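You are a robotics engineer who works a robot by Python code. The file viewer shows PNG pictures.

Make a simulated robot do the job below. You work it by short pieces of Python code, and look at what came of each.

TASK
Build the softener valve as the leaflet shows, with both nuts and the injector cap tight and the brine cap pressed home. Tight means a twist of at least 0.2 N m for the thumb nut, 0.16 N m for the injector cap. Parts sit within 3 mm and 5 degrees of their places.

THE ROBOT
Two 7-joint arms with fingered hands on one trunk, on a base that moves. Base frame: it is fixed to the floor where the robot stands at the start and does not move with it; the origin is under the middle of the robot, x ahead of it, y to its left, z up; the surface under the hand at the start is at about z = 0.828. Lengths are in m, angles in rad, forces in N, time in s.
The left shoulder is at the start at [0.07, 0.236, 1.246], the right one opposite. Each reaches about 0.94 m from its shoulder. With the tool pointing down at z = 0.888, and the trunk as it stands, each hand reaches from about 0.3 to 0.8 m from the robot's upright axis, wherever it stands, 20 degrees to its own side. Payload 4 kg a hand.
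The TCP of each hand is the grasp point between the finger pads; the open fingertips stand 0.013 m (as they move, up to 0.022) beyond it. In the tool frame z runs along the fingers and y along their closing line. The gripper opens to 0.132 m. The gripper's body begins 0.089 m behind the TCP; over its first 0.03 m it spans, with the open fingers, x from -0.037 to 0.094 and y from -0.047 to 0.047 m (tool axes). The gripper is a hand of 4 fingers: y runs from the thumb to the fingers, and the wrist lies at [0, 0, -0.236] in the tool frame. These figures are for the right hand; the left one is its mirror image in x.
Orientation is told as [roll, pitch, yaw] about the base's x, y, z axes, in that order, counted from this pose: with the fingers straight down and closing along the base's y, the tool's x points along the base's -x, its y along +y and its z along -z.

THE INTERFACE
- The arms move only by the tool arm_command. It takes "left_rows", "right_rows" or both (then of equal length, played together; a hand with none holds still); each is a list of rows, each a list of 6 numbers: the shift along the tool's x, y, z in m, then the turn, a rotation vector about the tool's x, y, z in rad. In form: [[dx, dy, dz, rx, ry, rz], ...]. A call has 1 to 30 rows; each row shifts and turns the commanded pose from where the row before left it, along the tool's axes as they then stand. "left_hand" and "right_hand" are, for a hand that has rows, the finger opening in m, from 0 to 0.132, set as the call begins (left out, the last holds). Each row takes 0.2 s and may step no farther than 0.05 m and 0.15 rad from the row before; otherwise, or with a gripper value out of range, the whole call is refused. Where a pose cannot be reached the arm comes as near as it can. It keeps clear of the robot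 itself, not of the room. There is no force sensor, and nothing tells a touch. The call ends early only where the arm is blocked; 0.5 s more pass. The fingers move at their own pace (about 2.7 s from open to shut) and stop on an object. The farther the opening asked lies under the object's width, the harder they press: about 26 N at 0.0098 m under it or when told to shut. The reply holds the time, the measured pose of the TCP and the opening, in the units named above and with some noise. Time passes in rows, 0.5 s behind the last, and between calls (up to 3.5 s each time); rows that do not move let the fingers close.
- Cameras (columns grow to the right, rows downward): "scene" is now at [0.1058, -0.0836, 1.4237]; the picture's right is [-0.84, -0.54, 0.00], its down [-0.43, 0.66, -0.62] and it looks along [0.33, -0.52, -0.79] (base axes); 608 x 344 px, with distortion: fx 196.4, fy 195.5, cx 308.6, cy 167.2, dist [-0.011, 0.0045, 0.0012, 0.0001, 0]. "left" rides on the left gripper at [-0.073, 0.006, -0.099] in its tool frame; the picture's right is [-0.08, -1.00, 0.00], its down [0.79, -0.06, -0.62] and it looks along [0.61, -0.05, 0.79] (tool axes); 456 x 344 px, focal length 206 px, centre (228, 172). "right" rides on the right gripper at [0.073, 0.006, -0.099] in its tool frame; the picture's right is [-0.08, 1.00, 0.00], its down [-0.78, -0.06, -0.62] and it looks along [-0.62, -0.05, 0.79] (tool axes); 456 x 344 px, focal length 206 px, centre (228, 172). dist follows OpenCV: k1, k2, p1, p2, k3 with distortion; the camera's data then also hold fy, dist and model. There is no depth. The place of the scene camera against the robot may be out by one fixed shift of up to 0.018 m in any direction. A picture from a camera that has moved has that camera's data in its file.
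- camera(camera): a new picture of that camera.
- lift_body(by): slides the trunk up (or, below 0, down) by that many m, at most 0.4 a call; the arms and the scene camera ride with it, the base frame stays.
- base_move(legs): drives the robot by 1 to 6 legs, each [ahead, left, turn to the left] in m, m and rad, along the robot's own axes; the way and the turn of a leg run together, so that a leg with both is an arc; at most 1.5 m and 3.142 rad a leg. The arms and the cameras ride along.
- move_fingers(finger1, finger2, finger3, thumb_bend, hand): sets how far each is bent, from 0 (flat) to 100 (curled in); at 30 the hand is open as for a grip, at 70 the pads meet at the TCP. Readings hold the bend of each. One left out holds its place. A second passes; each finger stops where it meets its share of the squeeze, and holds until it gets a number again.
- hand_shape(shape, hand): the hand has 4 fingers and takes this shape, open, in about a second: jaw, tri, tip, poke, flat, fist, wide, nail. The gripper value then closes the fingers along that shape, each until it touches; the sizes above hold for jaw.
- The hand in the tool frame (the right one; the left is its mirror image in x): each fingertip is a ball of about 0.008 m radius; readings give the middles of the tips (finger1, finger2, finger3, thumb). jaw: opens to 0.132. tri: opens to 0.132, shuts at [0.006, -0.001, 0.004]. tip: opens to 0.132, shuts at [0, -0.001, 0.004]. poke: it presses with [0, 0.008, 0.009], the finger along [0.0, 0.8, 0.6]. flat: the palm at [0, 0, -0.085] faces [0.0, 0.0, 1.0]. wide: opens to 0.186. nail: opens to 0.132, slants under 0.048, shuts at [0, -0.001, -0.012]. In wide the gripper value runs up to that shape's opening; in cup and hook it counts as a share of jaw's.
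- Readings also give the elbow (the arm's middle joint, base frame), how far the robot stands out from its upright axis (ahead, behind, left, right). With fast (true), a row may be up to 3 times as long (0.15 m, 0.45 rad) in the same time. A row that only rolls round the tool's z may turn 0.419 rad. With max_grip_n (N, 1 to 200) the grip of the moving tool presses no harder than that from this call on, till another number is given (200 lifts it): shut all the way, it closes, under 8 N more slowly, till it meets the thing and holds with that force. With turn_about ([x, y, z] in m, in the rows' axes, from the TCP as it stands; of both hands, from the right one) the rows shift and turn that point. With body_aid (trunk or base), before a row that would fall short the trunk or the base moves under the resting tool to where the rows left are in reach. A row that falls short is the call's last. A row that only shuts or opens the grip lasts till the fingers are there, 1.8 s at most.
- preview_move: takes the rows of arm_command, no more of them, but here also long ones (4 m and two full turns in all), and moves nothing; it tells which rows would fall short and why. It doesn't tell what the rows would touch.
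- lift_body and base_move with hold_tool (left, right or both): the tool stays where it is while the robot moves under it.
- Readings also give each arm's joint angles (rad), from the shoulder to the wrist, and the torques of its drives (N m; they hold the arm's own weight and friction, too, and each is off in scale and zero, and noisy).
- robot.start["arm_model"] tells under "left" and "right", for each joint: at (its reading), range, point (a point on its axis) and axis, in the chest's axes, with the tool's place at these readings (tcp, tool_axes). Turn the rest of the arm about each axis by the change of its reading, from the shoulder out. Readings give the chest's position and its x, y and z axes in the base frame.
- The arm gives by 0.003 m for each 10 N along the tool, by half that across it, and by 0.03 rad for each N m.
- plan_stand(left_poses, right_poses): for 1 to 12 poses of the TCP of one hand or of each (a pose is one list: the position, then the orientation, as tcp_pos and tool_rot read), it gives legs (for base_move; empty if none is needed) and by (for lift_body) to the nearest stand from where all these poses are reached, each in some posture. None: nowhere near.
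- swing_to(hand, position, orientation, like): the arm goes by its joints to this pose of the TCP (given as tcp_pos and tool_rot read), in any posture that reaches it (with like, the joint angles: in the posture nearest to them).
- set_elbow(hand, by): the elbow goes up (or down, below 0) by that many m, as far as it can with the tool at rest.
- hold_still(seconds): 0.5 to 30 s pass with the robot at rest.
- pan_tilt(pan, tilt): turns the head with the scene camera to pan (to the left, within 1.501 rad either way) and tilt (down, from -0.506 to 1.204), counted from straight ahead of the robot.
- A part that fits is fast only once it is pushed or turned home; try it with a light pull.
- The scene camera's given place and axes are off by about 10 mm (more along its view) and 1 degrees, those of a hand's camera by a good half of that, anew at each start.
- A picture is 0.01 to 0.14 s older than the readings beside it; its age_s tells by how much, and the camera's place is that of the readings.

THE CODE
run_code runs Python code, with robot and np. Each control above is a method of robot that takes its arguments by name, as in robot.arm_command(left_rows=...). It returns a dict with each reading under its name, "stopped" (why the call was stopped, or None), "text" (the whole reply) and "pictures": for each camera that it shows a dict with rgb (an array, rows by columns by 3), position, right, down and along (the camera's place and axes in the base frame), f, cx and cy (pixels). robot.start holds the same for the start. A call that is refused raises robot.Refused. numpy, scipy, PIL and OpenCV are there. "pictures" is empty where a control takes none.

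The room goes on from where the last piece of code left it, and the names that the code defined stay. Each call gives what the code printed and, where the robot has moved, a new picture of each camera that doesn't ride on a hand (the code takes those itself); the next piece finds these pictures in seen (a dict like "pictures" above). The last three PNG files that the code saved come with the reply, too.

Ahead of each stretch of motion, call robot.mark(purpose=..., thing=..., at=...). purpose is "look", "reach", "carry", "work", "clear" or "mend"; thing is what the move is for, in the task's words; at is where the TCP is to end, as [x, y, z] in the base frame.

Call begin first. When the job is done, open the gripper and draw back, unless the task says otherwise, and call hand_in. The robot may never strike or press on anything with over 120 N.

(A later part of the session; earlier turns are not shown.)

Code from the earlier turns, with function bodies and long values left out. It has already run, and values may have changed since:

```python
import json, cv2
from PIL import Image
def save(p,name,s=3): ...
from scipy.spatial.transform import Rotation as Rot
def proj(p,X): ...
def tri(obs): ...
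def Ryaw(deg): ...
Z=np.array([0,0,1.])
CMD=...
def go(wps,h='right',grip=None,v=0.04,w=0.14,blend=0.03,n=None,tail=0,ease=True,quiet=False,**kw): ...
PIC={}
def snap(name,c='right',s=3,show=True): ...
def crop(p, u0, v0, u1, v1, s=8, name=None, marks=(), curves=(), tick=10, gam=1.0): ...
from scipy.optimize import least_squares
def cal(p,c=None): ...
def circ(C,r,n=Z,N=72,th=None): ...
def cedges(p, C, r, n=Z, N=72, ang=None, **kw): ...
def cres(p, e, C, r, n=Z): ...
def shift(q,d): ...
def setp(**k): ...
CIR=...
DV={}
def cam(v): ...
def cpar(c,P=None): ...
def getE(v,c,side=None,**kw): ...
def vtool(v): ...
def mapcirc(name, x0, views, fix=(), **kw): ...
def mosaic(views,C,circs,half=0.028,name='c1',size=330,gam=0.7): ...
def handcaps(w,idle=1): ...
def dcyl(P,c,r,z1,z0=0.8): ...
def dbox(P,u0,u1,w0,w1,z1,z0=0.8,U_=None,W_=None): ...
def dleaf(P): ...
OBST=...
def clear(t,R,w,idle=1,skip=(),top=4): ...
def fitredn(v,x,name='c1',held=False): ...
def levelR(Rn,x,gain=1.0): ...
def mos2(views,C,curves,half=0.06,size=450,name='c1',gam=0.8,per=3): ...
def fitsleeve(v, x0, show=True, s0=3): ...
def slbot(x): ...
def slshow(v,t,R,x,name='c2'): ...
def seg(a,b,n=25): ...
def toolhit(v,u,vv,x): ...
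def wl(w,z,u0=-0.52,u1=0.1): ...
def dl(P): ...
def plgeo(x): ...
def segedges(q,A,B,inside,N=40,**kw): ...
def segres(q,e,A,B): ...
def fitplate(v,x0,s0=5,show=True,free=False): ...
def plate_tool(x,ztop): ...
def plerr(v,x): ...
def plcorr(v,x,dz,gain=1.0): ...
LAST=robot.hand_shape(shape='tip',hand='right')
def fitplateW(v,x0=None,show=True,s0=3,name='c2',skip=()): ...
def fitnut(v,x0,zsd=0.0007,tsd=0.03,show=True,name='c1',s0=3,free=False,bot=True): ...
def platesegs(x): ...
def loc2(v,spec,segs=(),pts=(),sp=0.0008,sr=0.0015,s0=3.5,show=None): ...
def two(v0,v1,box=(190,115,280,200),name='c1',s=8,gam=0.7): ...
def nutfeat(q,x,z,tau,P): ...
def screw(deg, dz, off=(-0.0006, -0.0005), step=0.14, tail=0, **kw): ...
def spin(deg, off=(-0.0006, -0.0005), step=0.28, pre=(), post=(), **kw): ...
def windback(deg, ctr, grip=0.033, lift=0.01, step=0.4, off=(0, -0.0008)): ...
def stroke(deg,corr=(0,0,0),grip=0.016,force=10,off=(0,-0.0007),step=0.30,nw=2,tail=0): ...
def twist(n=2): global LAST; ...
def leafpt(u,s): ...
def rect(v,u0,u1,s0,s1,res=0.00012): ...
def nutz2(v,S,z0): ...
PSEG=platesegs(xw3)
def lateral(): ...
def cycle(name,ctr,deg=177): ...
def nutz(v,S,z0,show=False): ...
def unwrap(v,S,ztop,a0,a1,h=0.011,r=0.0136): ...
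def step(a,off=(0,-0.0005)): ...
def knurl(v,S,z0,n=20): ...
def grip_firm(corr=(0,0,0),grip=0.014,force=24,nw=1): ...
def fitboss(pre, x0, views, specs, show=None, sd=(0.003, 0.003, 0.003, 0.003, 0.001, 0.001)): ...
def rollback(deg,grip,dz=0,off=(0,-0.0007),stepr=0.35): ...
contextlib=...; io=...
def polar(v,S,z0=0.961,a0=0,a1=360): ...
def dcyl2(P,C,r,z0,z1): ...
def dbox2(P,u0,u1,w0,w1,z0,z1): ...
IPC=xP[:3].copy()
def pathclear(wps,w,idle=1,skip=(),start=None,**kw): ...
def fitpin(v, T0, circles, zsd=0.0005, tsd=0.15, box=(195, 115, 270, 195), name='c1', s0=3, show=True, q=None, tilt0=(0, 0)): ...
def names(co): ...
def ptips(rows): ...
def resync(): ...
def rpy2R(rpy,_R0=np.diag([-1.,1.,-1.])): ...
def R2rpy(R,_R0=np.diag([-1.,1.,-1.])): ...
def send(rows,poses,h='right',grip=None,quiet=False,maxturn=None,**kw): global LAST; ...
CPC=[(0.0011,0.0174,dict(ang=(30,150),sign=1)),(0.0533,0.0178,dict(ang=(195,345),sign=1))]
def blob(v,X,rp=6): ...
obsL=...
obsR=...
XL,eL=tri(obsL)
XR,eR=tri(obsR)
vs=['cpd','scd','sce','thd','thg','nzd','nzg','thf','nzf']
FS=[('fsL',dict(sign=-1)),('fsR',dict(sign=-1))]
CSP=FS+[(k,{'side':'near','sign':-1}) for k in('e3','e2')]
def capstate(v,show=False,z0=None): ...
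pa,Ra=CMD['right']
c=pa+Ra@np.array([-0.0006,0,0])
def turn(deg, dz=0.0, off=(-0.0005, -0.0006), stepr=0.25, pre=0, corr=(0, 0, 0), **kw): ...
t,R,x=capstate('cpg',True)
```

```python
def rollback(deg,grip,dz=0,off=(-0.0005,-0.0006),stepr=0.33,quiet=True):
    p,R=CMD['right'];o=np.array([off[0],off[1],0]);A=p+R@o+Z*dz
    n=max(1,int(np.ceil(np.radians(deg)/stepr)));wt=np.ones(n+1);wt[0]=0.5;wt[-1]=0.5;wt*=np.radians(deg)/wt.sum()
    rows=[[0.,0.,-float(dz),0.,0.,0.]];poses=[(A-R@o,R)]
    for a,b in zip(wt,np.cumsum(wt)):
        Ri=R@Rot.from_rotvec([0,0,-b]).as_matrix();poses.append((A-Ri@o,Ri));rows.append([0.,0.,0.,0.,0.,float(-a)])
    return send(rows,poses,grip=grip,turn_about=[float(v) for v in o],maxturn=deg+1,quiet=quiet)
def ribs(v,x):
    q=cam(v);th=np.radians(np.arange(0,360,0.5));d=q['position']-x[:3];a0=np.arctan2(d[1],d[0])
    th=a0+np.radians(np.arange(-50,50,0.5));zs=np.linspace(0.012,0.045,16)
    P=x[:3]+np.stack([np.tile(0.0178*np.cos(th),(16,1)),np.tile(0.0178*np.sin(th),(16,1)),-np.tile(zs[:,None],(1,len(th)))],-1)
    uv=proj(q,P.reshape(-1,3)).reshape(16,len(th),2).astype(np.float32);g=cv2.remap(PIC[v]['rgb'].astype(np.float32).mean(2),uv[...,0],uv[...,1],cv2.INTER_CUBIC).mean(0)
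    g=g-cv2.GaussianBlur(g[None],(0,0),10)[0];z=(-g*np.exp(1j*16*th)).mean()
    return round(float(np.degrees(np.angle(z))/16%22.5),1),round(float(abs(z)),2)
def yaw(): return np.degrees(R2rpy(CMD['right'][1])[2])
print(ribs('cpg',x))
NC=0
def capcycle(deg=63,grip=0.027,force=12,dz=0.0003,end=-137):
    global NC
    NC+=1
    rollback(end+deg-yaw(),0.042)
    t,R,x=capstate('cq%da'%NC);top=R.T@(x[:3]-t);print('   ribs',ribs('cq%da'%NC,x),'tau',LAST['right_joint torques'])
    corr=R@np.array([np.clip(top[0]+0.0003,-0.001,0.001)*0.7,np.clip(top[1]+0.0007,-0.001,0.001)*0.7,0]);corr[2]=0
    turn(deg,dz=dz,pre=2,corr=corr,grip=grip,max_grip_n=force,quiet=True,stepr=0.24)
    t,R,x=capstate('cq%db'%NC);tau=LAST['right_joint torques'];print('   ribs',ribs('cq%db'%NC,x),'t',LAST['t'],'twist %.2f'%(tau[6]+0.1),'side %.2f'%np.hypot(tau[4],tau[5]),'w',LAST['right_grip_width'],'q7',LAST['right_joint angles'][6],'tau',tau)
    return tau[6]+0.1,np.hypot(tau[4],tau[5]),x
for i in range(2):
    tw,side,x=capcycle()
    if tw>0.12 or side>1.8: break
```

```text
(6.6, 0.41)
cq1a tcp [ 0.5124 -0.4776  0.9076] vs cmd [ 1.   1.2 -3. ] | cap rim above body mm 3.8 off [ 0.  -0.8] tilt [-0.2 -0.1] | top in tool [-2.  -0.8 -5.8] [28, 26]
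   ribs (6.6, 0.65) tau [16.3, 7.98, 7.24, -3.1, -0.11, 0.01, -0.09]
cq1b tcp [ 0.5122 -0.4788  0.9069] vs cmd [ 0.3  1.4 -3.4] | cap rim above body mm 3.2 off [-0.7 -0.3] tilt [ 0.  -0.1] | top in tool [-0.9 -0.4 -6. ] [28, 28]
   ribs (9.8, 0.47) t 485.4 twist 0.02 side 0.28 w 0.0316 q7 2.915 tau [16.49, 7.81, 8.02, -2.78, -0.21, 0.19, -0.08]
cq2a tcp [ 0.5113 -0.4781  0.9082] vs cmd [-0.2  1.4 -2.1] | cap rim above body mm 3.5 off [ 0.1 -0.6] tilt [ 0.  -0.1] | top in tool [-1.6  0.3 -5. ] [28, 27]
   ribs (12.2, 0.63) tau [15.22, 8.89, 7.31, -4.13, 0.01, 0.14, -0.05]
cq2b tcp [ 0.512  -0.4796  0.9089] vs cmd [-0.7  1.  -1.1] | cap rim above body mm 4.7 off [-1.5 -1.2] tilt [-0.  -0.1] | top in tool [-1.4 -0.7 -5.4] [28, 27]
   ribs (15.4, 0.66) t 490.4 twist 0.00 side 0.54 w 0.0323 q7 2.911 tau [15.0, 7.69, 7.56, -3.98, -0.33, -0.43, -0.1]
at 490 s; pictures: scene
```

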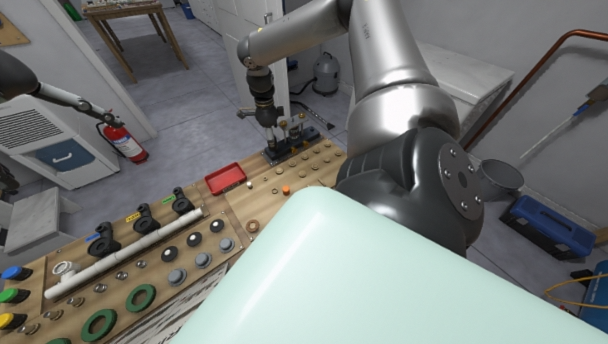

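```python
t,R=loc2('cq2b',CSP,PSEG[2:3],s0=3,show=(40,0,400,300))
Image.fromarray(np.hstack([crop(PIC[v],170,50,300,205,3.5,gam=0.6) for v in('cpg','cq1b','cq2b')])).save('c2.png')
save(PIC['cq2b'],'c3.png',3)
```

```text
cq2b DV [-0.5  0.   0.1  1.2 -1.   0.4] tool [ 0.512  -0.4796  0.9089] [  -0.36    0.11 -136.97] vs cmd mm [-0.7  1.  -1.1] [('fsL', 72, 0.1), ('fsR', 25, 0.78), ('e3', 17, 0.72), ('e2', 14, 0.81)] [(20, 0.16)]
at 490 s; pictures: c1.png, c2.png, c3.png
```

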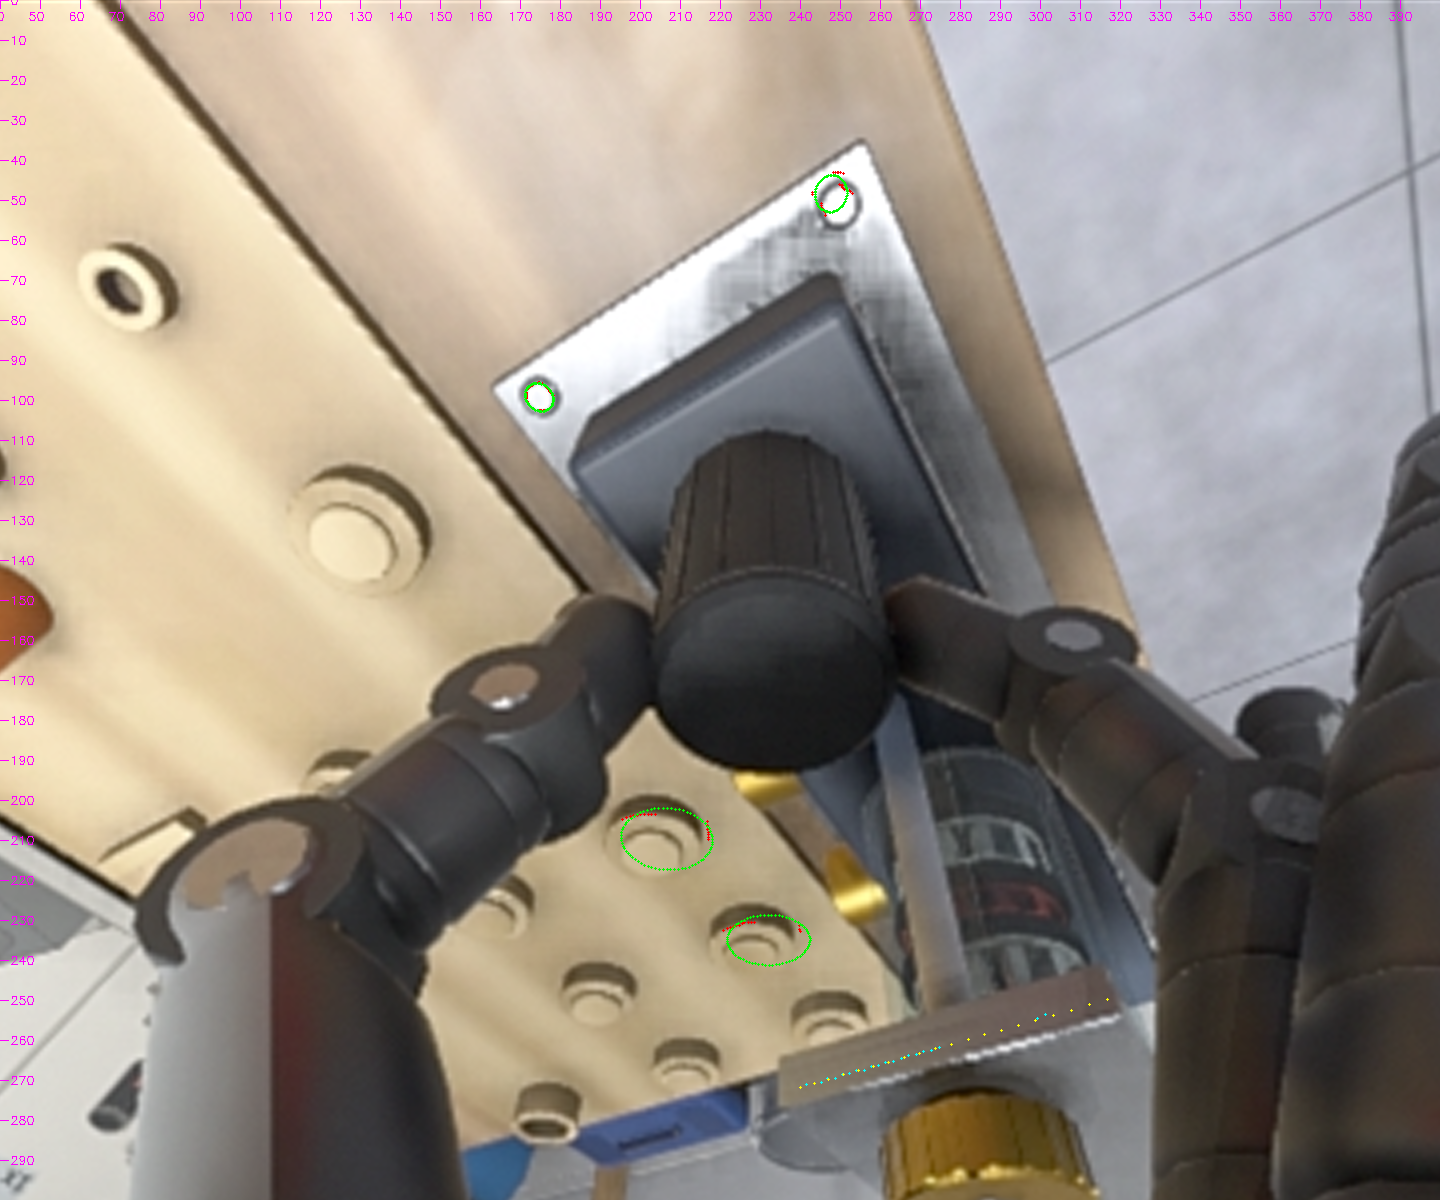

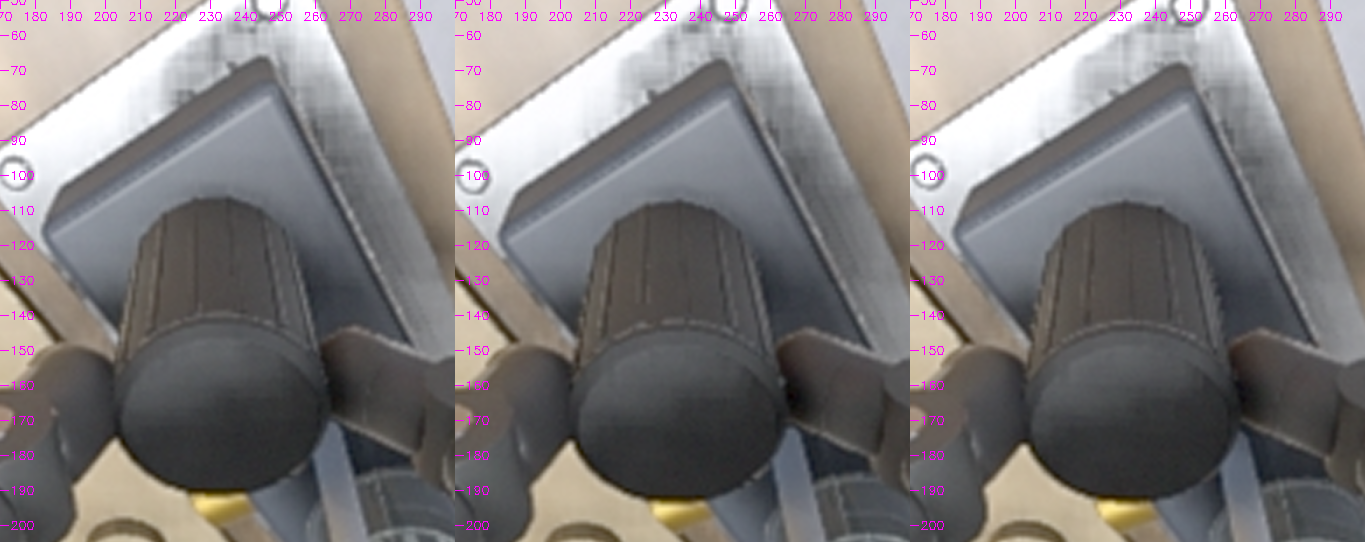

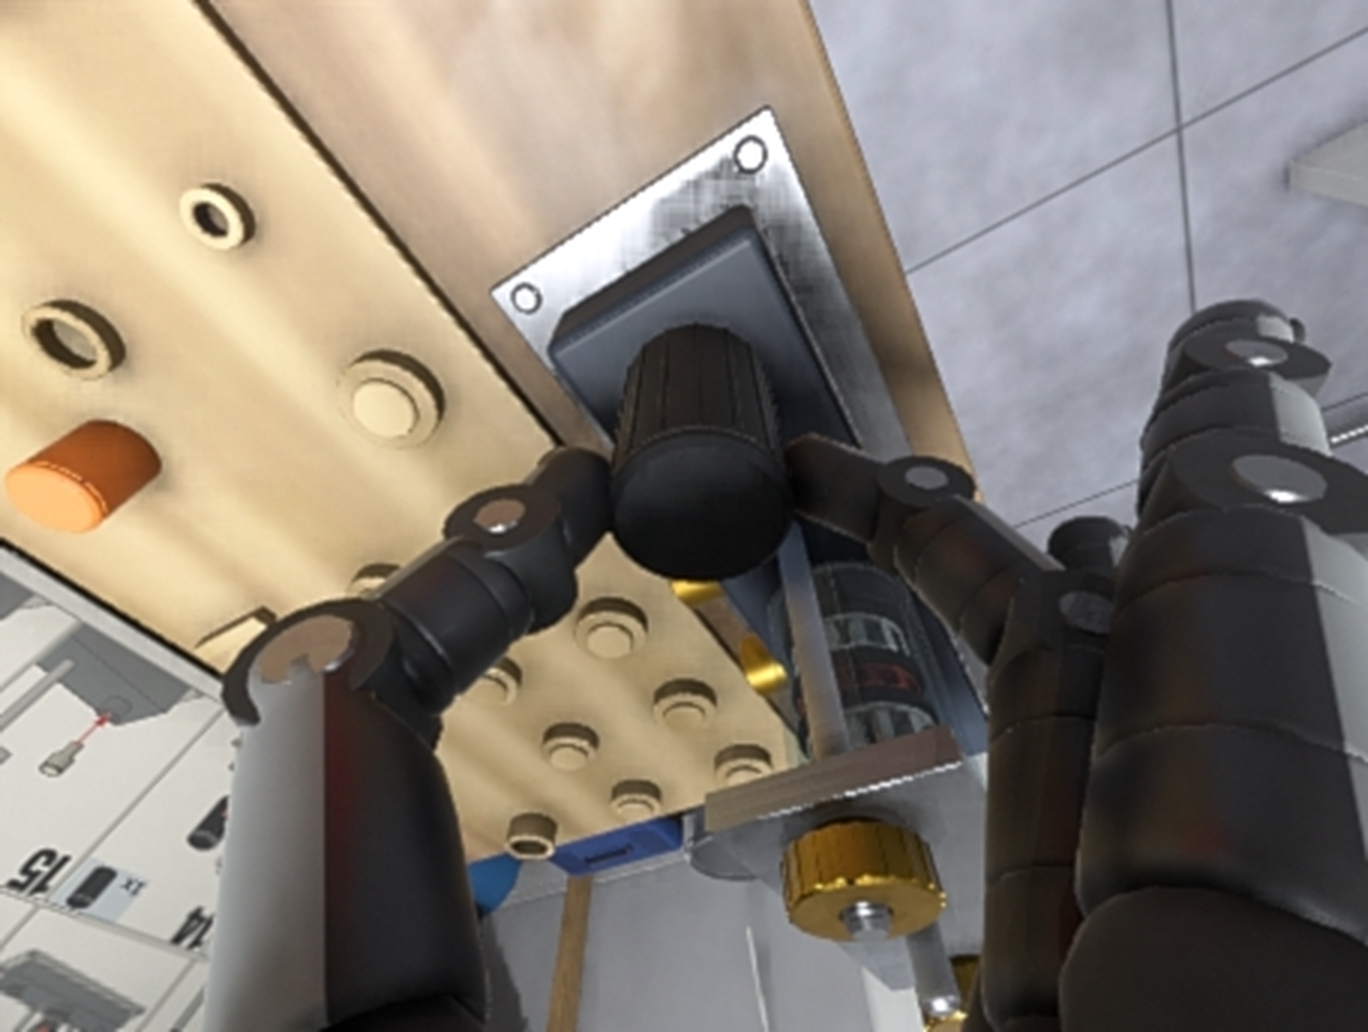

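```python
def blobc(v,X,rad=9):
    # centre of a flange screw (dark ring) by template match
    q=cam(v);g=PIC[v]['rgb'].astype(np.float32).mean(2);best=None
    ring=proj(q,circ(np.asarray(X),0.0037,N=24));inn=proj(q,circ(np.asarray(X),0.0018,N=12));out=proj(q,circ(np.asarray(X),0.0055,N=24));c0=proj(q,np.asarray(X))
    def sc(d):
        f=lambda P:cv2.remap(g,(P[:,0]+d[0]).astype(np.float32)[None],(P[:,1]+d[1]).astype(np.float32)[None],cv2.INTER_LINEAR).mean()
        return f(ring)-0.5*(f(inn)+f(out))
    D=[(a,b) for a in np.arange(-rad,rad+.1,0.5) for b in np.arange(-rad,rad+.1,0.5)];d=np.array(min(D,key=sc))
    D=[d+(a,b) for a in np.arange(-.5,.51,0.1) for b in np.arange(-.5,.51,0.1)];d=min(D,key=sc)
    return c0+d
def loc3(v,spec,segs,scr=('fsL','fsR'),sp=0.001,sr=0.004):
    DV[v]=np.zeros(6);c0=cal(PIC[v]);pts=[(cpar(k)[0],blobc(v,cpar(k)[0],6)) for k in scr]
    r=least_squares(lambda d:np.r_[np.concatenate([(proj(shift(c0,d),X)-uv)/0.3 for X,uv in pts]),d/np.r_[[sp]*3,[sr,sr,0.01]]],np.zeros(6),x_scale=0.001);DV[v]=r.x
    for it in range(3):
        s=[3,1.8,1.3][it]
        E=[(c,getE(v,c,**{**kw,'search':s})) for c,kw in spec];E=[x for x in E if len(x[1])>3]
        ES=[(segedges(cam(v),a,b,i,search=s),a,b) for a,b,i in segs];ES=[x for x in ES if len(x[0])>3]
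        def f(d):
            q=shift(c0,d);return np.concatenate([cres(q,e,*cpar(c))/0.6 for c,e in E]+[segres(q,e,a,b)/0.6 for e,a,b in ES]+[(proj(q,X)-uv)/0.2 for X,uv in pts])
        r=least_squares(lambda d:np.r_[np.sign(f(d))*np.sqrt(np.log1p(f(d)**2)),d/np.r_[[sp]*3,[sr,sr,0.01]]],DV[v],x_scale=0.001);DV[v]=r.x
    t,R=vtool(v);PIC[v]['E']=E;q=cam(v)
    print(v,'DV',np.round(r.x*1e3,1),'tool',t,np.round(np.degrees(R2rpy(R)),2),[(c,len(e),round(float(np.median(np.abs(cres(q,e,*cpar(c))))),2)) for c,e in E],[(len(e),round(float(np.median(np.abs(segres(q,e,a,b)))),2)) for e,a,b in ES])
    return t,R
def capfit(v,quiet=True):
    with contextlib.redirect_stdout(io.StringIO() if quiet else sys.stdout): t,R=loc3(v,CSP,PSEG[2:3])
    q=cam(v);x=np.r_[IPC[:2],t[2]+0.005,0,0]
    for it in range(3):
        a=np.array([x[3],x[4],-1.]);a/=np.linalg.norm(a);s=[3,1.8,1.3][it]
        E=[cedges(q,x[:3]+a*h,r,a,search=s,**kw) for h,r,kw in CPC]
        def f(y):
            a=np.array([y[3],y[4],-1.]);a/=np.linalg.norm(a);b=y[:3]+a*0.054
            return np.concatenate([cres(q,e,y[:3]+a*h,r,a) for e,(h,r,kw) in zip(E,CPC) if len(e)]+[(b[:2]-IPC[:2])/0.0005,y[3:]/0.01])
        x=least_squares(f,x,loss='soft_l1',f_scale=0.3,x_scale=0.001).x
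    a=np.array([x[3],x[4],-1.]);a/=np.linalg.norm(a);b=x[:3]+a*0.054
    print(v,'tcp',np.round(t,4),'yaw %.1f'%np.degrees(R2rpy(R)[2]),'| rim above body',round((b[2]-0.8557)*1e3,2),'off',np.round((b[:2]-IPC[:2])*1e3,1),'| top in tool',np.round(R.T@(x[:3]-t)*1e3,1),'ribs',ribs(v,x))
    return t,R,x
import sys
snap('cq2c',show=False)
for v in('cpe','cpf','cpg','cq1a','cq1b','cq2a','cq2b','cq2c'): capfit(v,False)
```

```text
cpe DV [-1.4 -0.8 -1.1  0.4 -4.6 -1.9] tool [ 0.5116 -0.4776  0.9147] [  0.42  -0.07 -77.09] [('fsL', 72, 0.1), ('fsR', 72, 0.09), ('e3', 34, 0.1), ('e2', 34, 0.1)] [(37, 0.23)]
cpe tcp [ 0.5116 -0.4776  0.9147] yaw -77.1 | rim above body 8.53 off [-0.3  0.4] | top in tool [-0.9 -0.9 -3.5] ribs (20.7, 0.51)
cpf DV [-0.3  0.2 -0.7  1.2 -5.  -0.9] tool [ 0.5119 -0.4787  0.9098] [  0.49  -0.1  -77.05] [('fsL', 72, 0.1), ('fsR', 72, 0.1), ('e3', 34, 0.1), ('e2', 34, 0.1)] [(38, 0.2)]
cpf tcp [ 0.5119 -0.4787  0.9098] yaw -77.1 | rim above body 4.21 off [-0.1 -0.5] | top in tool [-0.8 -0.3 -4.1] ribs (22.2, 0.4)
cpg DV [-0.6 -0.2 -1.   3.9  1.2  4.6] tool [ 0.5125 -0.4794  0.9086] [  -0.03    0.22 -136.68] [('fsL', 72, 0.2), ('fsR', 72, 0.15), ('e3', 34, 0.11), ('e2', 33, 0.1)] [(34, 0.36)]
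cpg tcp [ 0.5125 -0.4794  0.9086] yaw -136.7 | rim above body 3.31 off [-0.4 -0.5] | top in tool [-0.7 -0.6 -4.4] ribs (6.8, 0.42)
cq1a DV [-1.6 -0.1 -1.6  0.9 -5.6 -1.3] tool [ 0.5122 -0.4775  0.9077] [  0.1   -0.02 -74.09] [('fsL', 72, 0.1), ('fsR', 72, 0.1), ('e3', 34, 0.15), ('e2', 34, 0.2)] [(38, 0.37)]
cq1a tcp [ 0.5122 -0.4775  0.9077] yaw -74.1 | rim above body 3.79 off [-0.1 -0.7] | top in tool [-2.1 -0.7 -5.8] ribs (6.4, 0.62)
cq1b DV [ 0.3 -1.  -0.9  0.9 -1.9 -1.4] tool [ 0.5121 -0.4788  0.9069] [  -0.08    0.27 -136.77] [('fsL', 72, 0.21), ('fsR', 72, 0.11), ('e3', 33, 0.12), ('e2', 33, 0.11)] [(37, 0.59)]
cq1b tcp [ 0.5121 -0.4788  0.9069] yaw -136.8 | rim above body 3.19 off [-0.7 -0.3] | top in tool [-0.9 -0.4 -6. ] ribs (9.8, 0.47)
cq2a DV [  0.   -0.4  -2.1   1.   -5.5 -14.1] tool [ 0.5111 -0.4781  0.9082] [  0.19   0.08 -74.63] [('fsL', 72, 0.1), ('fsR', 72, 0.11), ('e3', 34, 0.19), ('e2', 34, 0.1)] [(33, 0.25)]
cq2a tcp [ 0.5111 -0.4781  0.9082] yaw -74.6 | rim above body 3.42 off [ 0.  -0.6] | top in tool [-1.6  0.4 -4.9] ribs (11.9, 0.65)
cq2b DV [-0.5  1.4 -1.9  7.7  2.2 33.5] tool [ 0.5132 -0.4796  0.9068] [  -0.75    0.23 -135.08] [('fsL', 72, 0.22), ('fsR', 72, 0.11), ('e3', 34, 0.1), ('e2', 33, 0.18)] [(33, 0.35)]
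cq2b tcp [ 0.5132 -0.4796  0.9068] yaw -135.1 | rim above body 2.73 off [-0.3 -0.7] | top in tool [-1.  -0.8 -5.7] ribs (19.4, 0.58)
cq2c DV [-0.6  1.3 -1.9  7.7  2.1 33.4] tool [ 0.5132 -0.4796  0.9068] [  -0.75    0.24 -135.08] [('fsL', 72, 0.21), ('fsR', 72, 0.11), ('e3', 34, 0.1), ('e2', 33, 0.19)] [(33, 0.32)]
cq2c tcp [ 0.5132 -0.4796  0.9068] yaw -135.1 | rim above body 2.71 off [-0.3 -0.8] | top in tool [-1.1 -0.8 -5.6] ribs (19.1, 0.5)
at 490 s; pictures: none, as the robot has not moved
```

```python
def capcycle(deg=63,grip=0.027,force=12,dz=0.0002,end=-137):
    global NC
    NC+=1
    rollback(end+deg-yaw(),0.042)
    v='cq%da'%NC;snap(v,show=False);t,R,x=capfit(v);top=R.T@(x[:3]-t)
    assert np.hypot(*top[:2])<0.004,'off centre'
    corr=R@np.array([np.clip(top[0]+0.0005,-0.001,0.001)*0.6,np.clip(top[1]+0.0007,-0.001,0.001)*0.6,0]);corr[2]=0
    turn(deg,dz=dz,pre=2,corr=corr,grip=grip,max_grip_n=force,quiet=True,stepr=0.24)
    v='cq%db'%NC;snap(v,show=False);t,R,x=capfit(v);tau=LAST['right_joint torques']
    print('     t',LAST['t'],'twist %.2f'%(tau[6]+0.1),'side %.2f'%np.hypot(tau[4],tau[5]),'w',LAST['right_grip_width'],'q7',LAST['right_joint angles'][6],'tau',tau)
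    return tau[6]+0.1,np.hypot(tau[4],tau[5]),x
for i in range(4):
    tw,side,x=capcycle()
    if tw>0.10 or side>1.5: break
```

```text
cq3a tcp [ 0.5133 -0.4778  0.9077] yaw -73.9 | rim above body 3.18 off [-0.  -0.6] | top in tool [-1.3 -2.1 -5.2] ribs (18.0, 0.69)
cq3b tcp [ 0.5121 -0.4799  0.9069] yaw -137.0 | rim above body 2.28 off [-0.5 -0.5] | top in tool [-0.1 -0.7 -5.1] ribs (0.8, 0.74)
     t 495.6 twist -0.01 side 0.13 w 0.0308 q7 2.916 tau [16.79, 8.95, 8.44, -2.81, 0.13, 0.03, -0.11]
cq4a tcp [ 0.5123 -0.4792  0.908 ] yaw -74.0 | rim above body 2.65 off [ 0.  -0.6] | top in tool [-0.2 -0.5 -4.3] ribs (0.6, 0.47)
cq4b tcp [ 0.5125 -0.4798  0.9067] yaw -136.6 | rim above body 2.03 off [-0.5 -0.5] | top in tool [-0.5 -1.  -5.1] ribs (5.6, 0.39)
     t 500.7 twist 0.07 side 0.45 w 0.0312 q7 2.92 tau [17.35, 7.8, 8.56, -3.94, 0.03, -0.45, -0.03]
cq5a tcp [ 0.5127 -0.4784  0.9083] yaw -74.0 | rim above body 2.24 off [-0.1 -0.7] | top in tool [-1.  -1.1 -3.6] ribs (4.5, 0.52)
cq5b tcp [ 0.5122 -0.4805  0.9067] yaw -135.1 | rim above body 1.95 off [-0.4 -0.5] | top in tool [ 0.5 -0.9 -4.9] ribs (11.7, 0.54)
     t 505.9 twist 0.02 side 0.63 w 0.0314 q7 2.906 tau [17.84, 8.23, 9.05, -3.64, 0.36, -0.52, -0.08]
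cq6a tcp [ 0.5123 -0.48    0.9076] yaw -73.7 | rim above body 1.94 off [-0.1 -0.7] | top in tool [ 0.4 -0.2 -4.1] ribs (10.3, 0.81)
cq6b tcp [ 0.5121 -0.4803  0.9066] yaw -136.0 | rim above body 1.52 off [-0.4 -0.5] | top in tool [ 0.3 -0.8 -4.6] ribs (17.4, 0.58)
     t 511.0 twist 0.06 side 0.64 w 0.0311 q7 2.915 tau [16.43, 8.29, 9.23, -3.11, 0.53, 0.35, -0.04]
at 511 s; pictures: scene
```

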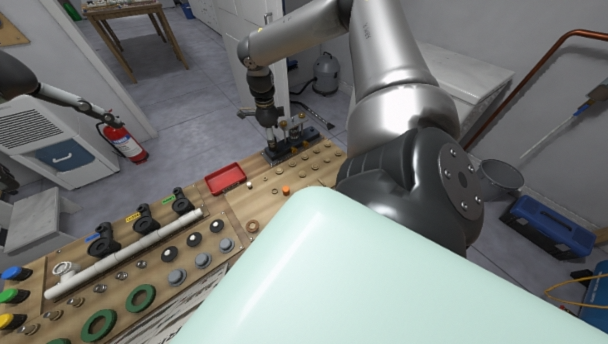

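```python
for i in range(4):
    tw,side,x=capcycle(dz=0.0003)
    if tw>0.10 or side>1.5: break
```

```text
cq7a tcp [ 0.5126 -0.4787  0.9084] yaw -74.2 | rim above body 1.65 off [ 0.1 -0.6] | top in tool [-0.7 -0.9 -3. ] ribs (18.8, 0.8)
cq7b tcp [ 0.5127 -0.4803  0.9065] yaw -135.7 | rim above body 1.03 off [-0.4 -0.6] | top in tool [-0.2 -1.3 -4.2] ribs (2.6, 0.65)
     t 516.0 twist 0.00 side 0.66 w 0.032 q7 2.915 tau [15.6, 8.08, 8.65, -3.88, 0.46, -0.48, -0.1]
cq8a tcp [ 0.512  -0.479   0.9071] yaw -73.8 | rim above body 1.31 off [-0.  -0.6] | top in tool [-0.5 -0.2 -3.9] ribs (1.4, 0.39)
cq8b tcp [ 0.5125 -0.4803  0.9063] yaw -136.3 | rim above body 0.72 off [-0.5 -0.5] | top in tool [-0.2 -1.3 -4.1] ribs (6.4, 0.35)
     t 521.1 twist 0.03 side 0.69 w 0.032 q7 2.908 tau [15.87, 8.02, 8.66, -3.44, 0.49, -0.49, -0.07]
cq9a tcp [ 0.5121 -0.4783  0.9069] yaw -74.0 | rim above body 1.28 off [-0.1 -0.5] | top in tool [-1.  -0.4 -4.1] ribs (6.2, 0.5)
cq9b tcp [ 0.5129 -0.4805  0.9053] yaw -136.2 | rim above body 0.38 off [-0.5 -0.5] | top in tool [-0.2 -1.6 -4.8] ribs (11.5, 0.7)
     t 526.2 twist 0.03 side 0.38 w 0.0304 q7 2.911 tau [15.94, 8.04, 8.06, -4.15, -0.18, -0.33, -0.07]
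cq10a tcp [ 0.5133 -0.4799  0.9067] yaw -74.1 | rim above body 0.68 off [-0.  -0.6] | top in tool [ 0.7 -1.2 -3.7] ribs (13.3, 0.51)
cq10b tcp [ 0.5125 -0.4807  0.9047] yaw -136.6 | rim above body 0.05 off [-0.4 -0.6] | top in tool [ 0.2 -1.4 -5. ] ribs (21.2, 0.71)
     t 531.3 twist 0.06 side 0.63 w 0.0321 q7 2.909 tau [16.07, 8.05, 8.88, -2.9, 0.46, 0.43, -0.04]
at 531 s; pictures: scene
```

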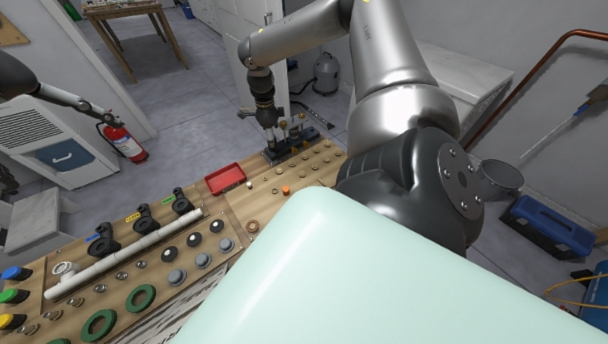

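```python
def captight(target=0.27,force=22,grip=0.022):
    global NC
    NC+=1
    rollback(-74-yaw(),0.042)
    v='cq%da'%NC;snap(v,show=False);t,R,x=capfit(v);top=R.T@(x[:3]-t)
    assert np.hypot(*top[:2])<0.004,'off centre'
    corr=R@np.array([np.clip(top[0]+0.0002,-0.001,0.001)*0.6,np.clip(top[1]+0.0007,-0.001,0.001)*0.6,0]);corr[2]=0
    turn(15,pre=2,corr=corr,grip=grip,max_grip_n=force,quiet=True,stepr=0.24)
    hist=[LAST['right_joint torques'][6]+0.1];print('twist %.2f'%hist[-1])
    while yaw()>-130.5:
        turn(8 if hist[-1]<0.18 else 6,quiet=True,stepr=0.2);tau=LAST['right_joint torques'];hist.append(tau[6]+0.1)
        v='cq%ds%d'%(NC,len(hist));snap(v,show=False);t,R,x=capfit(v);top=R.T@(x[:3]-t)
        print('     twist %.2f'%hist[-1],'side %.2f'%np.hypot(tau[4],tau[5]),'w',LAST['right_grip_width'],'tau',tau)
        if np.hypot(tau[4],tau[5])>1.8 or abs(top[0])>0.003: print('side');break
        if np.mean(hist[-2:])>=target: print('tight');break
    return hist
h=captight()
```

```text
cq11a tcp [ 0.5113 -0.4789  0.9061] yaw -74.0 | rim above body 0.34 off [ 0.1 -0.6] | top in tool [-0.9  0.5 -4. ] ribs (21.3, 0.74)
twist 0.03
cq11s2 tcp [ 0.5126 -0.4797  0.9055] yaw -96.6 | rim above body 0.37 off [-0.1 -0.7] | top in tool [-0.  -0.8 -4.6] ribs (0.1, 0.42)
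     twist 0.05 side 0.80 w 0.0317 tau [18.21, 8.29, 8.94, -4.28, 0.68, -0.43, -0.05]
cq11s3 tcp [ 0.5125 -0.4798  0.9052] yaw -103.5 | rim above body -0.32 off [-0.2 -0.8] | top in tool [-0.1 -1.  -4.2] ribs (14.8, 0.45)
     twist 0.00 side 0.58 w 0.0316 tau [16.88, 8.16, 9.18, -2.91, 0.55, 0.17, -0.1]
cq11s4 tcp [ 0.5126 -0.4801  0.9053] yaw -110.8 | rim above body -0.01 off [-0.2 -0.9] | top in tool [-0.  -1.  -4.4] ribs (7.5, 0.48)
     twist -0.03 side 1.06 w 0.0316 tau [16.7, 9.37, 9.38, -4.04, 1.05, -0.13, -0.13]
cq11s5 tcp [ 0.5124 -0.4801  0.9052] yaw -120.0 | rim above body 0.2 off [-0.4 -0.6] | top in tool [ 0.2 -1.1 -4.7] ribs (21.1, 0.6)
     twist 0.02 side 0.61 w 0.0316 tau [16.87, 8.92, 9.07, -4.04, 0.56, -0.24, -0.08]
cq11s6 tcp [ 0.5123 -0.4802  0.9053] yaw -128.5 | rim above body 0.25 off [-0.4 -0.7] | top in tool [ 0.  -0.8 -4.6] ribs (13.6, 0.48)
     twist 0.10 side 0.64 w 0.0311 tau [17.79, 9.57, 9.87, -4.49, 0.49, -0.41, 0.0]
cq11s7 tcp [ 0.5125 -0.4805  0.9047] yaw -136.0 | rim above body -0.47 off [-0.5 -0.7] | top in tool [-0.1 -1.2 -4.5] ribs (5.4, 0.44)
     twist 0.04 side 0.81 w 0.0311 tau [16.97, 8.31, 9.47, -3.68, 0.65, -0.48, -0.06]
at 540 s; pictures: scene
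```

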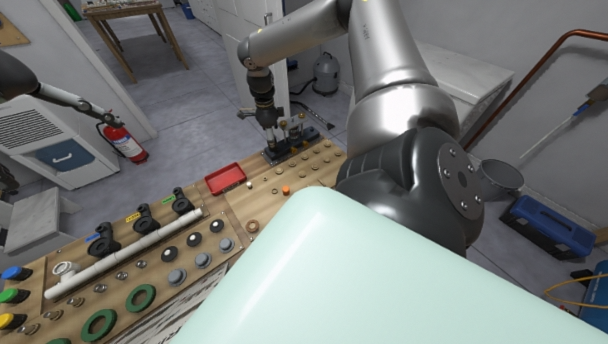

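```python
def captight(target=0.26,force=20,grip=0.022,big=21):
    global NC
    NC+=1
    rollback(-74-yaw(),0.042)
    v='cq%da'%NC;snap(v,show=False);t,R,x=capfit(v);top=R.T@(x[:3]-t)
    assert np.hypot(*top[:2])<0.004,'off centre'
    corr=R@np.array([np.clip(top[0]+0.0002,-0.001,0.001)*0.6,np.clip(top[1]+0.0007,-0.001,0.001)*0.6,0]);corr[2]=0
    turn(big,pre=2,corr=corr,grip=grip,max_grip_n=force,quiet=True,stepr=0.24,dz=0.0001)
    hist=[]
    while True:
        tau=LAST['right_joint torques'];hist.append(tau[6]+0.1)
        v='cq%ds%d'%(NC,len(hist));snap(v,show=False);t,R,x=capfit(v);top=R.T@(x[:3]-t)
        print('     twist %.2f'%hist[-1],'side %.2f'%np.hypot(tau[4],tau[5]),'w',LAST['right_grip_width'],'tau',tau)
        if np.hypot(tau[4],tau[5])>1.8 or abs(top[0])>0.003: return 'side',hist
        if len(hist)>1 and np.mean(hist[-2:])>=target: return 'tight',hist
        left=yaw()+137
        if left<3: return 'end',hist
        turn(min(left,big if hist[-1]<0.13 else 7),quiet=True,stepr=0.24,dz=0.0001 if hist[-1]<0.13 else 0)
for i in range(2):
    res,h=captight();print(res)
    if res!='end' or max(h)>0.15: break
```

```text
cq12a tcp [ 0.5134 -0.4787  0.9058] yaw -73.9 | rim above body -0.21 off [-0.2 -0.6] | top in tool [-0.4 -1.7 -3.7] ribs (4.0, 0.49)
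cq12s1 tcp [ 0.5125 -0.48    0.9049] yaw -94.9 | rim above body -0.02 off [-0.1 -0.7] | top in tool [ 0.4 -0.6 -4.7] ribs (7.9, 0.62)
     twist 0.06 side 0.61 w 0.0333 tau [16.98, 9.35, 8.78, -4.56, 0.55, -0.27, -0.04]
cq12s2 tcp [ 0.5122 -0.4803  0.9048] yaw -114.1 | rim above body -0.35 off [-0.7 -0.7] | top in tool [ 0.2 -1.2 -4.5] ribs (8.6, 0.43)
     twist -0.02 side 0.65 w 0.0332 tau [17.7, 8.14, 9.63, -3.98, 0.49, -0.43, -0.12]
cq12s3 tcp [ 0.5123 -0.4805  0.9042] yaw -135.5 | rim above body -0.51 off [-0.5 -0.5] | top in tool [ 0.4 -0.9 -5. ] ribs (11.9, 0.66)
     twist 0.07 side 0.44 w 0.0332 tau [16.97, 8.42, 9.5, -3.29, 0.44, -0.02, -0.03]
end
cq13a tcp [ 0.5121 -0.4795  0.9056] yaw -74.1 | rim above body -0.41 off [-0.  -0.6] | top in tool [-0.1 -0.1 -3.7] ribs (10.6, 0.67)
cq13s1 tcp [ 0.5121 -0.4801  0.9043] yaw -94.7 | rim above body -0.29 off [-0.1 -0.6] | top in tool [ 0.5 -0.3 -5.1] ribs (17.2, 0.61)
     twist 0.09 side 0.43 w 0.0311 tau [16.88, 9.59, 8.47, -4.29, 0.33, -0.27, -0.01]
cq13s2 tcp [ 0.512  -0.4805  0.9042] yaw -114.6 | rim above body -0.35 off [-0.3 -0.6] | top in tool [ 0.8 -1.  -5.2] ribs (16.7, 0.59)
     twist 0.03 side 0.96 w 0.0312 tau [17.4, 8.34, 8.89, -5.21, 0.5, -0.82, -0.07]
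cq13s3 tcp [ 0.512  -0.4805  0.9035] yaw -136.2 | rim above body -1.04 off [-0.4 -0.6] | top in tool [ 0.5 -0.9 -5.1] ribs (21.0, 0.63)
     twist 0.08 side 0.70 w 0.0312 tau [16.63, 7.97, 8.89, -3.84, 0.4, -0.57, -0.02]
end
at 553 s; pictures: scene
```

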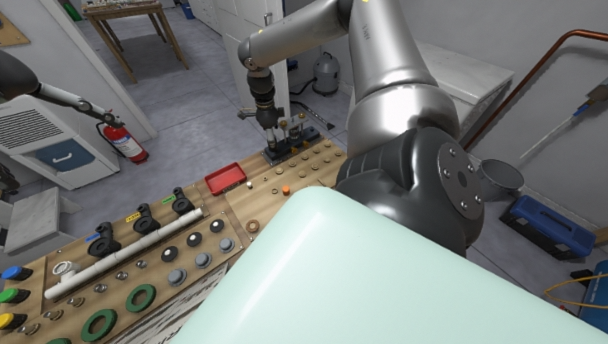

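```python
for i in range(2):
    res,h=captight();print(res)
    if res!='end' or max(h)>0.15: break
```

```text
cq14a tcp [ 0.5128 -0.4797  0.9047] yaw -73.8 | rim above body -0.46 off [ 0.  -0.6] | top in tool [ 0.4 -0.8 -4.5] ribs (20.5, 0.69)
cq14s1 tcp [ 0.5123 -0.4798  0.904 ] yaw -95.0 | rim above body -0.74 off [-0.2 -0.6] | top in tool [ 0.1 -0.6 -5. ] ribs (2.0, 0.44)
     twist -0.03 side 0.53 w 0.0306 tau [17.31, 9.19, 8.66, -2.85, 0.39, 0.36, -0.13]
cq14s2 tcp [ 0.512  -0.4802  0.9038] yaw -115.6 | rim above body -1.02 off [-0.5 -0.7] | top in tool [ 0.2 -1.1 -4.9] ribs (1.5, 0.63)
     twist 0.04 side 0.59 w 0.0306 tau [16.7, 9.02, 9.35, -4.37, 0.5, -0.31, -0.06]
cq14s3 tcp [ 0.5121 -0.4807  0.9032] yaw -136.0 | rim above body -1.33 off [-0.4 -0.6] | top in tool [ 0.4 -1.2 -5.2] ribs (4.7, 0.42)
     twist 0.07 side 0.84 w 0.0306 tau [17.63, 8.86, 9.6, -3.38, 0.72, -0.43, -0.03]
end
cq15a tcp [ 0.5122 -0.479   0.9045] yaw -74.0 | rim above body -1.09 off [-0.1 -0.6] | top in tool [-0.5 -0.5 -4.2] ribs (3.2, 0.46)
cq15s1 tcp [ 0.5123 -0.479   0.904 ] yaw -94.9 | rim above body -1.17 off [-0.3 -0.6] | top in tool [-0.6 -0.6 -4.6] ribs (7.0, 0.49)
     twist -0.03 side 0.46 w 0.032 tau [16.88, 9.11, 8.25, -2.91, 0.36, 0.28, -0.13]
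cq15s2 tcp [ 0.5121 -0.4796  0.9041] yaw -116.2 | rim above body -1.16 off [-0.6 -0.6] | top in tool [-0.3 -0.9 -4.4] ribs (6.8, 0.42)
     twist -0.01 side 0.50 w 0.0318 tau [18.2, 8.95, 9.65, -3.26, 0.48, 0.15, -0.11]
cq15s3 tcp [ 0.5125 -0.4802  0.9032] yaw -136.4 | rim above body -1.81 off [-0.6 -0.5] | top in tool [-0.3 -1.2 -4.7] ribs (9.8, 0.46)
     twist 0.05 side 0.60 w 0.0318 tau [17.13, 7.99, 9.54, -4.12, 0.55, -0.25, -0.05]
end
at 567 s; pictures: scene
```

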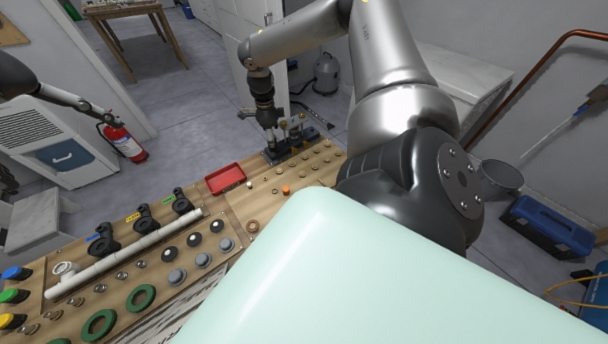

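```python
Image.fromarray(np.hstack([crop(PIC[v],195,85,270,150,6,gam=0.5) for v in('cq1a','cq10a','cq15a')])).save('c1.png')
print(clear(np.r_[IPC[:2],0.9035],Ryaw(-74),0.042,1,skip=('inj',),top=2),clear(np.r_[IPC[:2],0.902],Ryaw(-137),0.031,25,skip=('inj',),top=2))
res,h=captight();print(res)
```

```text
[(7.7, 'plate', 'th'), (21.4, 'nutB', 'th')] [(9.9, 'plate', 'f3'), (15.0, 'nutB', 'f3')]
cq16a tcp [ 0.5125 -0.4786  0.9047] yaw -73.8 | rim above body -1.4 off [-0.1 -0.6] | top in tool [-0.8 -0.9 -3.6] ribs (9.0, 0.66)
cq16s1 tcp [ 0.5127 -0.4796  0.9045] yaw -94.7 | rim above body -1.24 off [-0.1 -0.6] | top in tool [ 0.  -1.  -3.9] ribs (15.7, 0.57)
     twist 0.01 side 0.99 w 0.0295 tau [16.92, 8.53, 7.21, -5.75, -0.34, -0.93, -0.09]
cq16s2 tcp [ 0.5127 -0.4805  0.9042] yaw -115.1 | rim above body -1.36 off [-0.3 -0.6] | top in tool [ 0.5 -1.5 -4.1] ribs (16.4, 0.53)
     twist 0.08 side 0.86 w 0.0292 tau [16.22, 7.43, 7.87, -4.4, -0.58, -0.63, -0.02]
cq16s3 tcp [ 0.5125 -0.4807  0.9036] yaw -136.4 | rim above body -2.07 off [-0.5 -0.5] | top in tool [ 0.2 -1.6 -4. ] ribs (18.9, 0.6)
     twist 0.07 side 0.72 w 0.0292 tau [16.18, 7.24, 8.31, -4.08, -0.47, -0.55, -0.03]
end
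at 574 s; pictures: scene, c1.png
```

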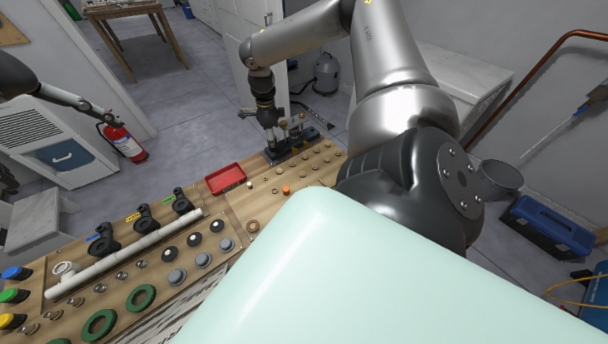

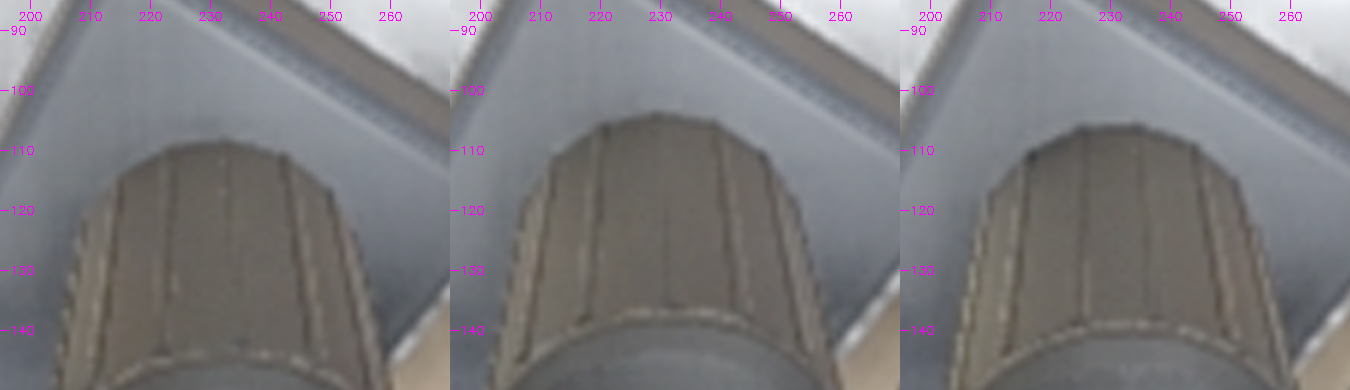

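```python
res,h=captight();print(res)
```

```text
cq17a tcp [ 0.5118 -0.4797  0.9042] yaw -73.9 | rim above body -1.83 off [ 0.  -0.6] | top in tool [ 0.1  0.1 -3.7] ribs (19.6, 0.78)
cq17s1 tcp [ 0.5124 -0.4803  0.9029] yaw -93.4 | rim above body -1.59 off [ 0.  -0.6] | top in tool [ 0.7 -0.3 -5.2] ribs (3.6, 0.37)
     twist 0.19 side 0.86 w 0.0309 tau [17.32, 9.61, 9.14, -4.59, 0.83, -0.22, 0.09]
cq17s2 tcp [ 0.5119 -0.4798  0.9028] yaw -101.6 | rim above body -1.95 off [-0.2 -0.7] | top in tool [ 0.1 -0.4 -4.9] ribs (17.7, 0.39)
     twist 0.11 side 0.54 w 0.0304 tau [16.95, 8.92, 9.02, -3.37, 0.54, -0.05, 0.01]
cq17s3 tcp [ 0.512  -0.4802  0.9027] yaw -121.9 | rim above body -1.83 off [-0.5 -0.6] | top in tool [ 0.3 -1.  -5.2] ribs (20.6, 0.35)
     twist 0.30 side 0.93 w 0.0307 tau [17.45, 9.26, 9.69, -4.65, 0.89, -0.26, 0.2]
cq17s4 tcp [ 0.5129 -0.4799  0.9022] yaw -128.8 | rim above body -2.14 off [-0.4 -0.7] | top in tool [-0.6 -1.2 -5.3] ribs (19.5, 0.67)
     twist 0.44 side 0.59 w 0.0301 tau [16.85, 8.01, 9.55, -4.43, 0.52, -0.28, 0.34]
tight
at 581 s; pictures: scene
```

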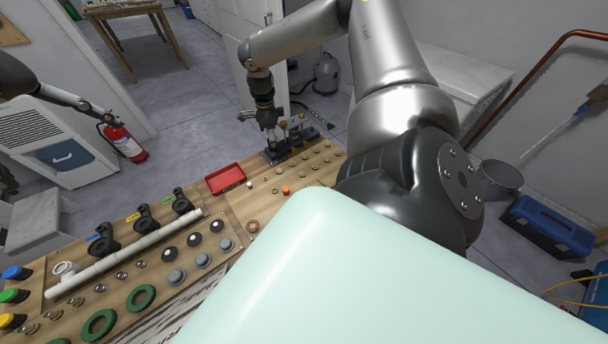

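```python
OBST['inj']=lambda P:dcyl(P,IPC,0.018,0.909)
BP0=np.array([0.447,-0.666,0.862])
cand=[]
for v,p in PIC.items():
    if v in DV and p.get('tcp') is not None:
        q=cam(v);d=(BP0-q['position']);dep=d@q['along']
        if dep>0.05:
            uv=proj(q,BP0)
            if 20<uv[0]<436 and 20<uv[1]<324: cand.append((round(float(dep),3),v,np.round(uv).tolist()))
print(sorted(cand)[:40])
```

```text
[(0.088, 's1b', [29.0, 139.0]), (0.103, 's1a', [64.0, 115.0]), (0.167, 'nA2', [258.0, 41.0]), (0.167, 'nA3', [204.0, 41.0]), (0.168, 'nA1', [261.0, 41.0]), (0.168, 'nA4', [204.0, 41.0]), (0.17, 'nA5', [199.0, 45.0]), (0.17, 'nA6', [194.0, 47.0]), (0.173, 'nA7', [190.0, 52.0]), (0.176, 'nA8', [186.0, 61.0]), (0.179, 'naz', [180.0, 62.0]), (0.181, 'nax', [178.0, 69.0]), (0.192, 's4n', [257.0, 55.0]), (0.216, 'nao', [277.0, 130.0]), (0.216, 'nar', [278.0, 129.0]), (0.217, 'nah', [278.0, 129.0]), (0.217, 'nam', [277.0, 130.0]), (0.217, 'nau', [277.0, 131.0]), (0.218, 'naf', [277.0, 128.0]), (0.218, 'naj', [278.0, 130.0]), (0.218, 'nak', [276.0, 130.0]), (0.218, 'nay', [278.0, 129.0]), (0.219, 'naw', [276.0, 130.0]), (0.225, 'nae', [275.0, 125.0]), (0.235, 'nad', [273.0, 119.0]), (0.235, 'the', [345.0, 214.0]), (0.236, 'thf', [345.0, 213.0]), (0.251, 'nB5', [134.0, 170.0]), (0.251, 'scf', [230.0, 290.0]), (0.252, 'sce', [230.0, 289.0]), (0.254, 'cq13s3', [314.0, 256.0]), (0.254, 'cq14s3', [313.0, 257.0]), (0.254, 'cq15s3', [314.0, 257.0]), (0.254, 'cq16s3', [314.0, 257.0]), (0.255, 'cq10b', [314.0, 256.0]), (0.256, 'cq11s7', [312.0, 256.0]), (0.256, 'cq12s3', [311.0, 256.0]), (0.256, 'cq14a', [148.0, 256.0]), (0.256, 'cq15a', [148.0, 257.0]), (0.256, 'cq17a', [148.0, 256.0])]
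at 581 s; pictures: none, as the robot has not moved
```

```python
vs=['s1b','s1a','nA2','nA4','nA6','naz','nax','s4n','nao','nae','cpa','s4a']
mos2(vs,BP0,[circ([0.4464,-0.6672,0.868],0.008,N=16)],half=0.022,size=330,per=4,gam=0.5)
Cst=np.array(CIR['stT'][:3])
mosaic(['nza','nzb','cpa','tha','z0','pla','nbd','s4a'],np.r_[Cst[:2],0.842],[circ(Cst,0.0077,N=24)],half=0.02,name='c2')
```

```text
at 581 s; pictures: c1.png, c2.png
```

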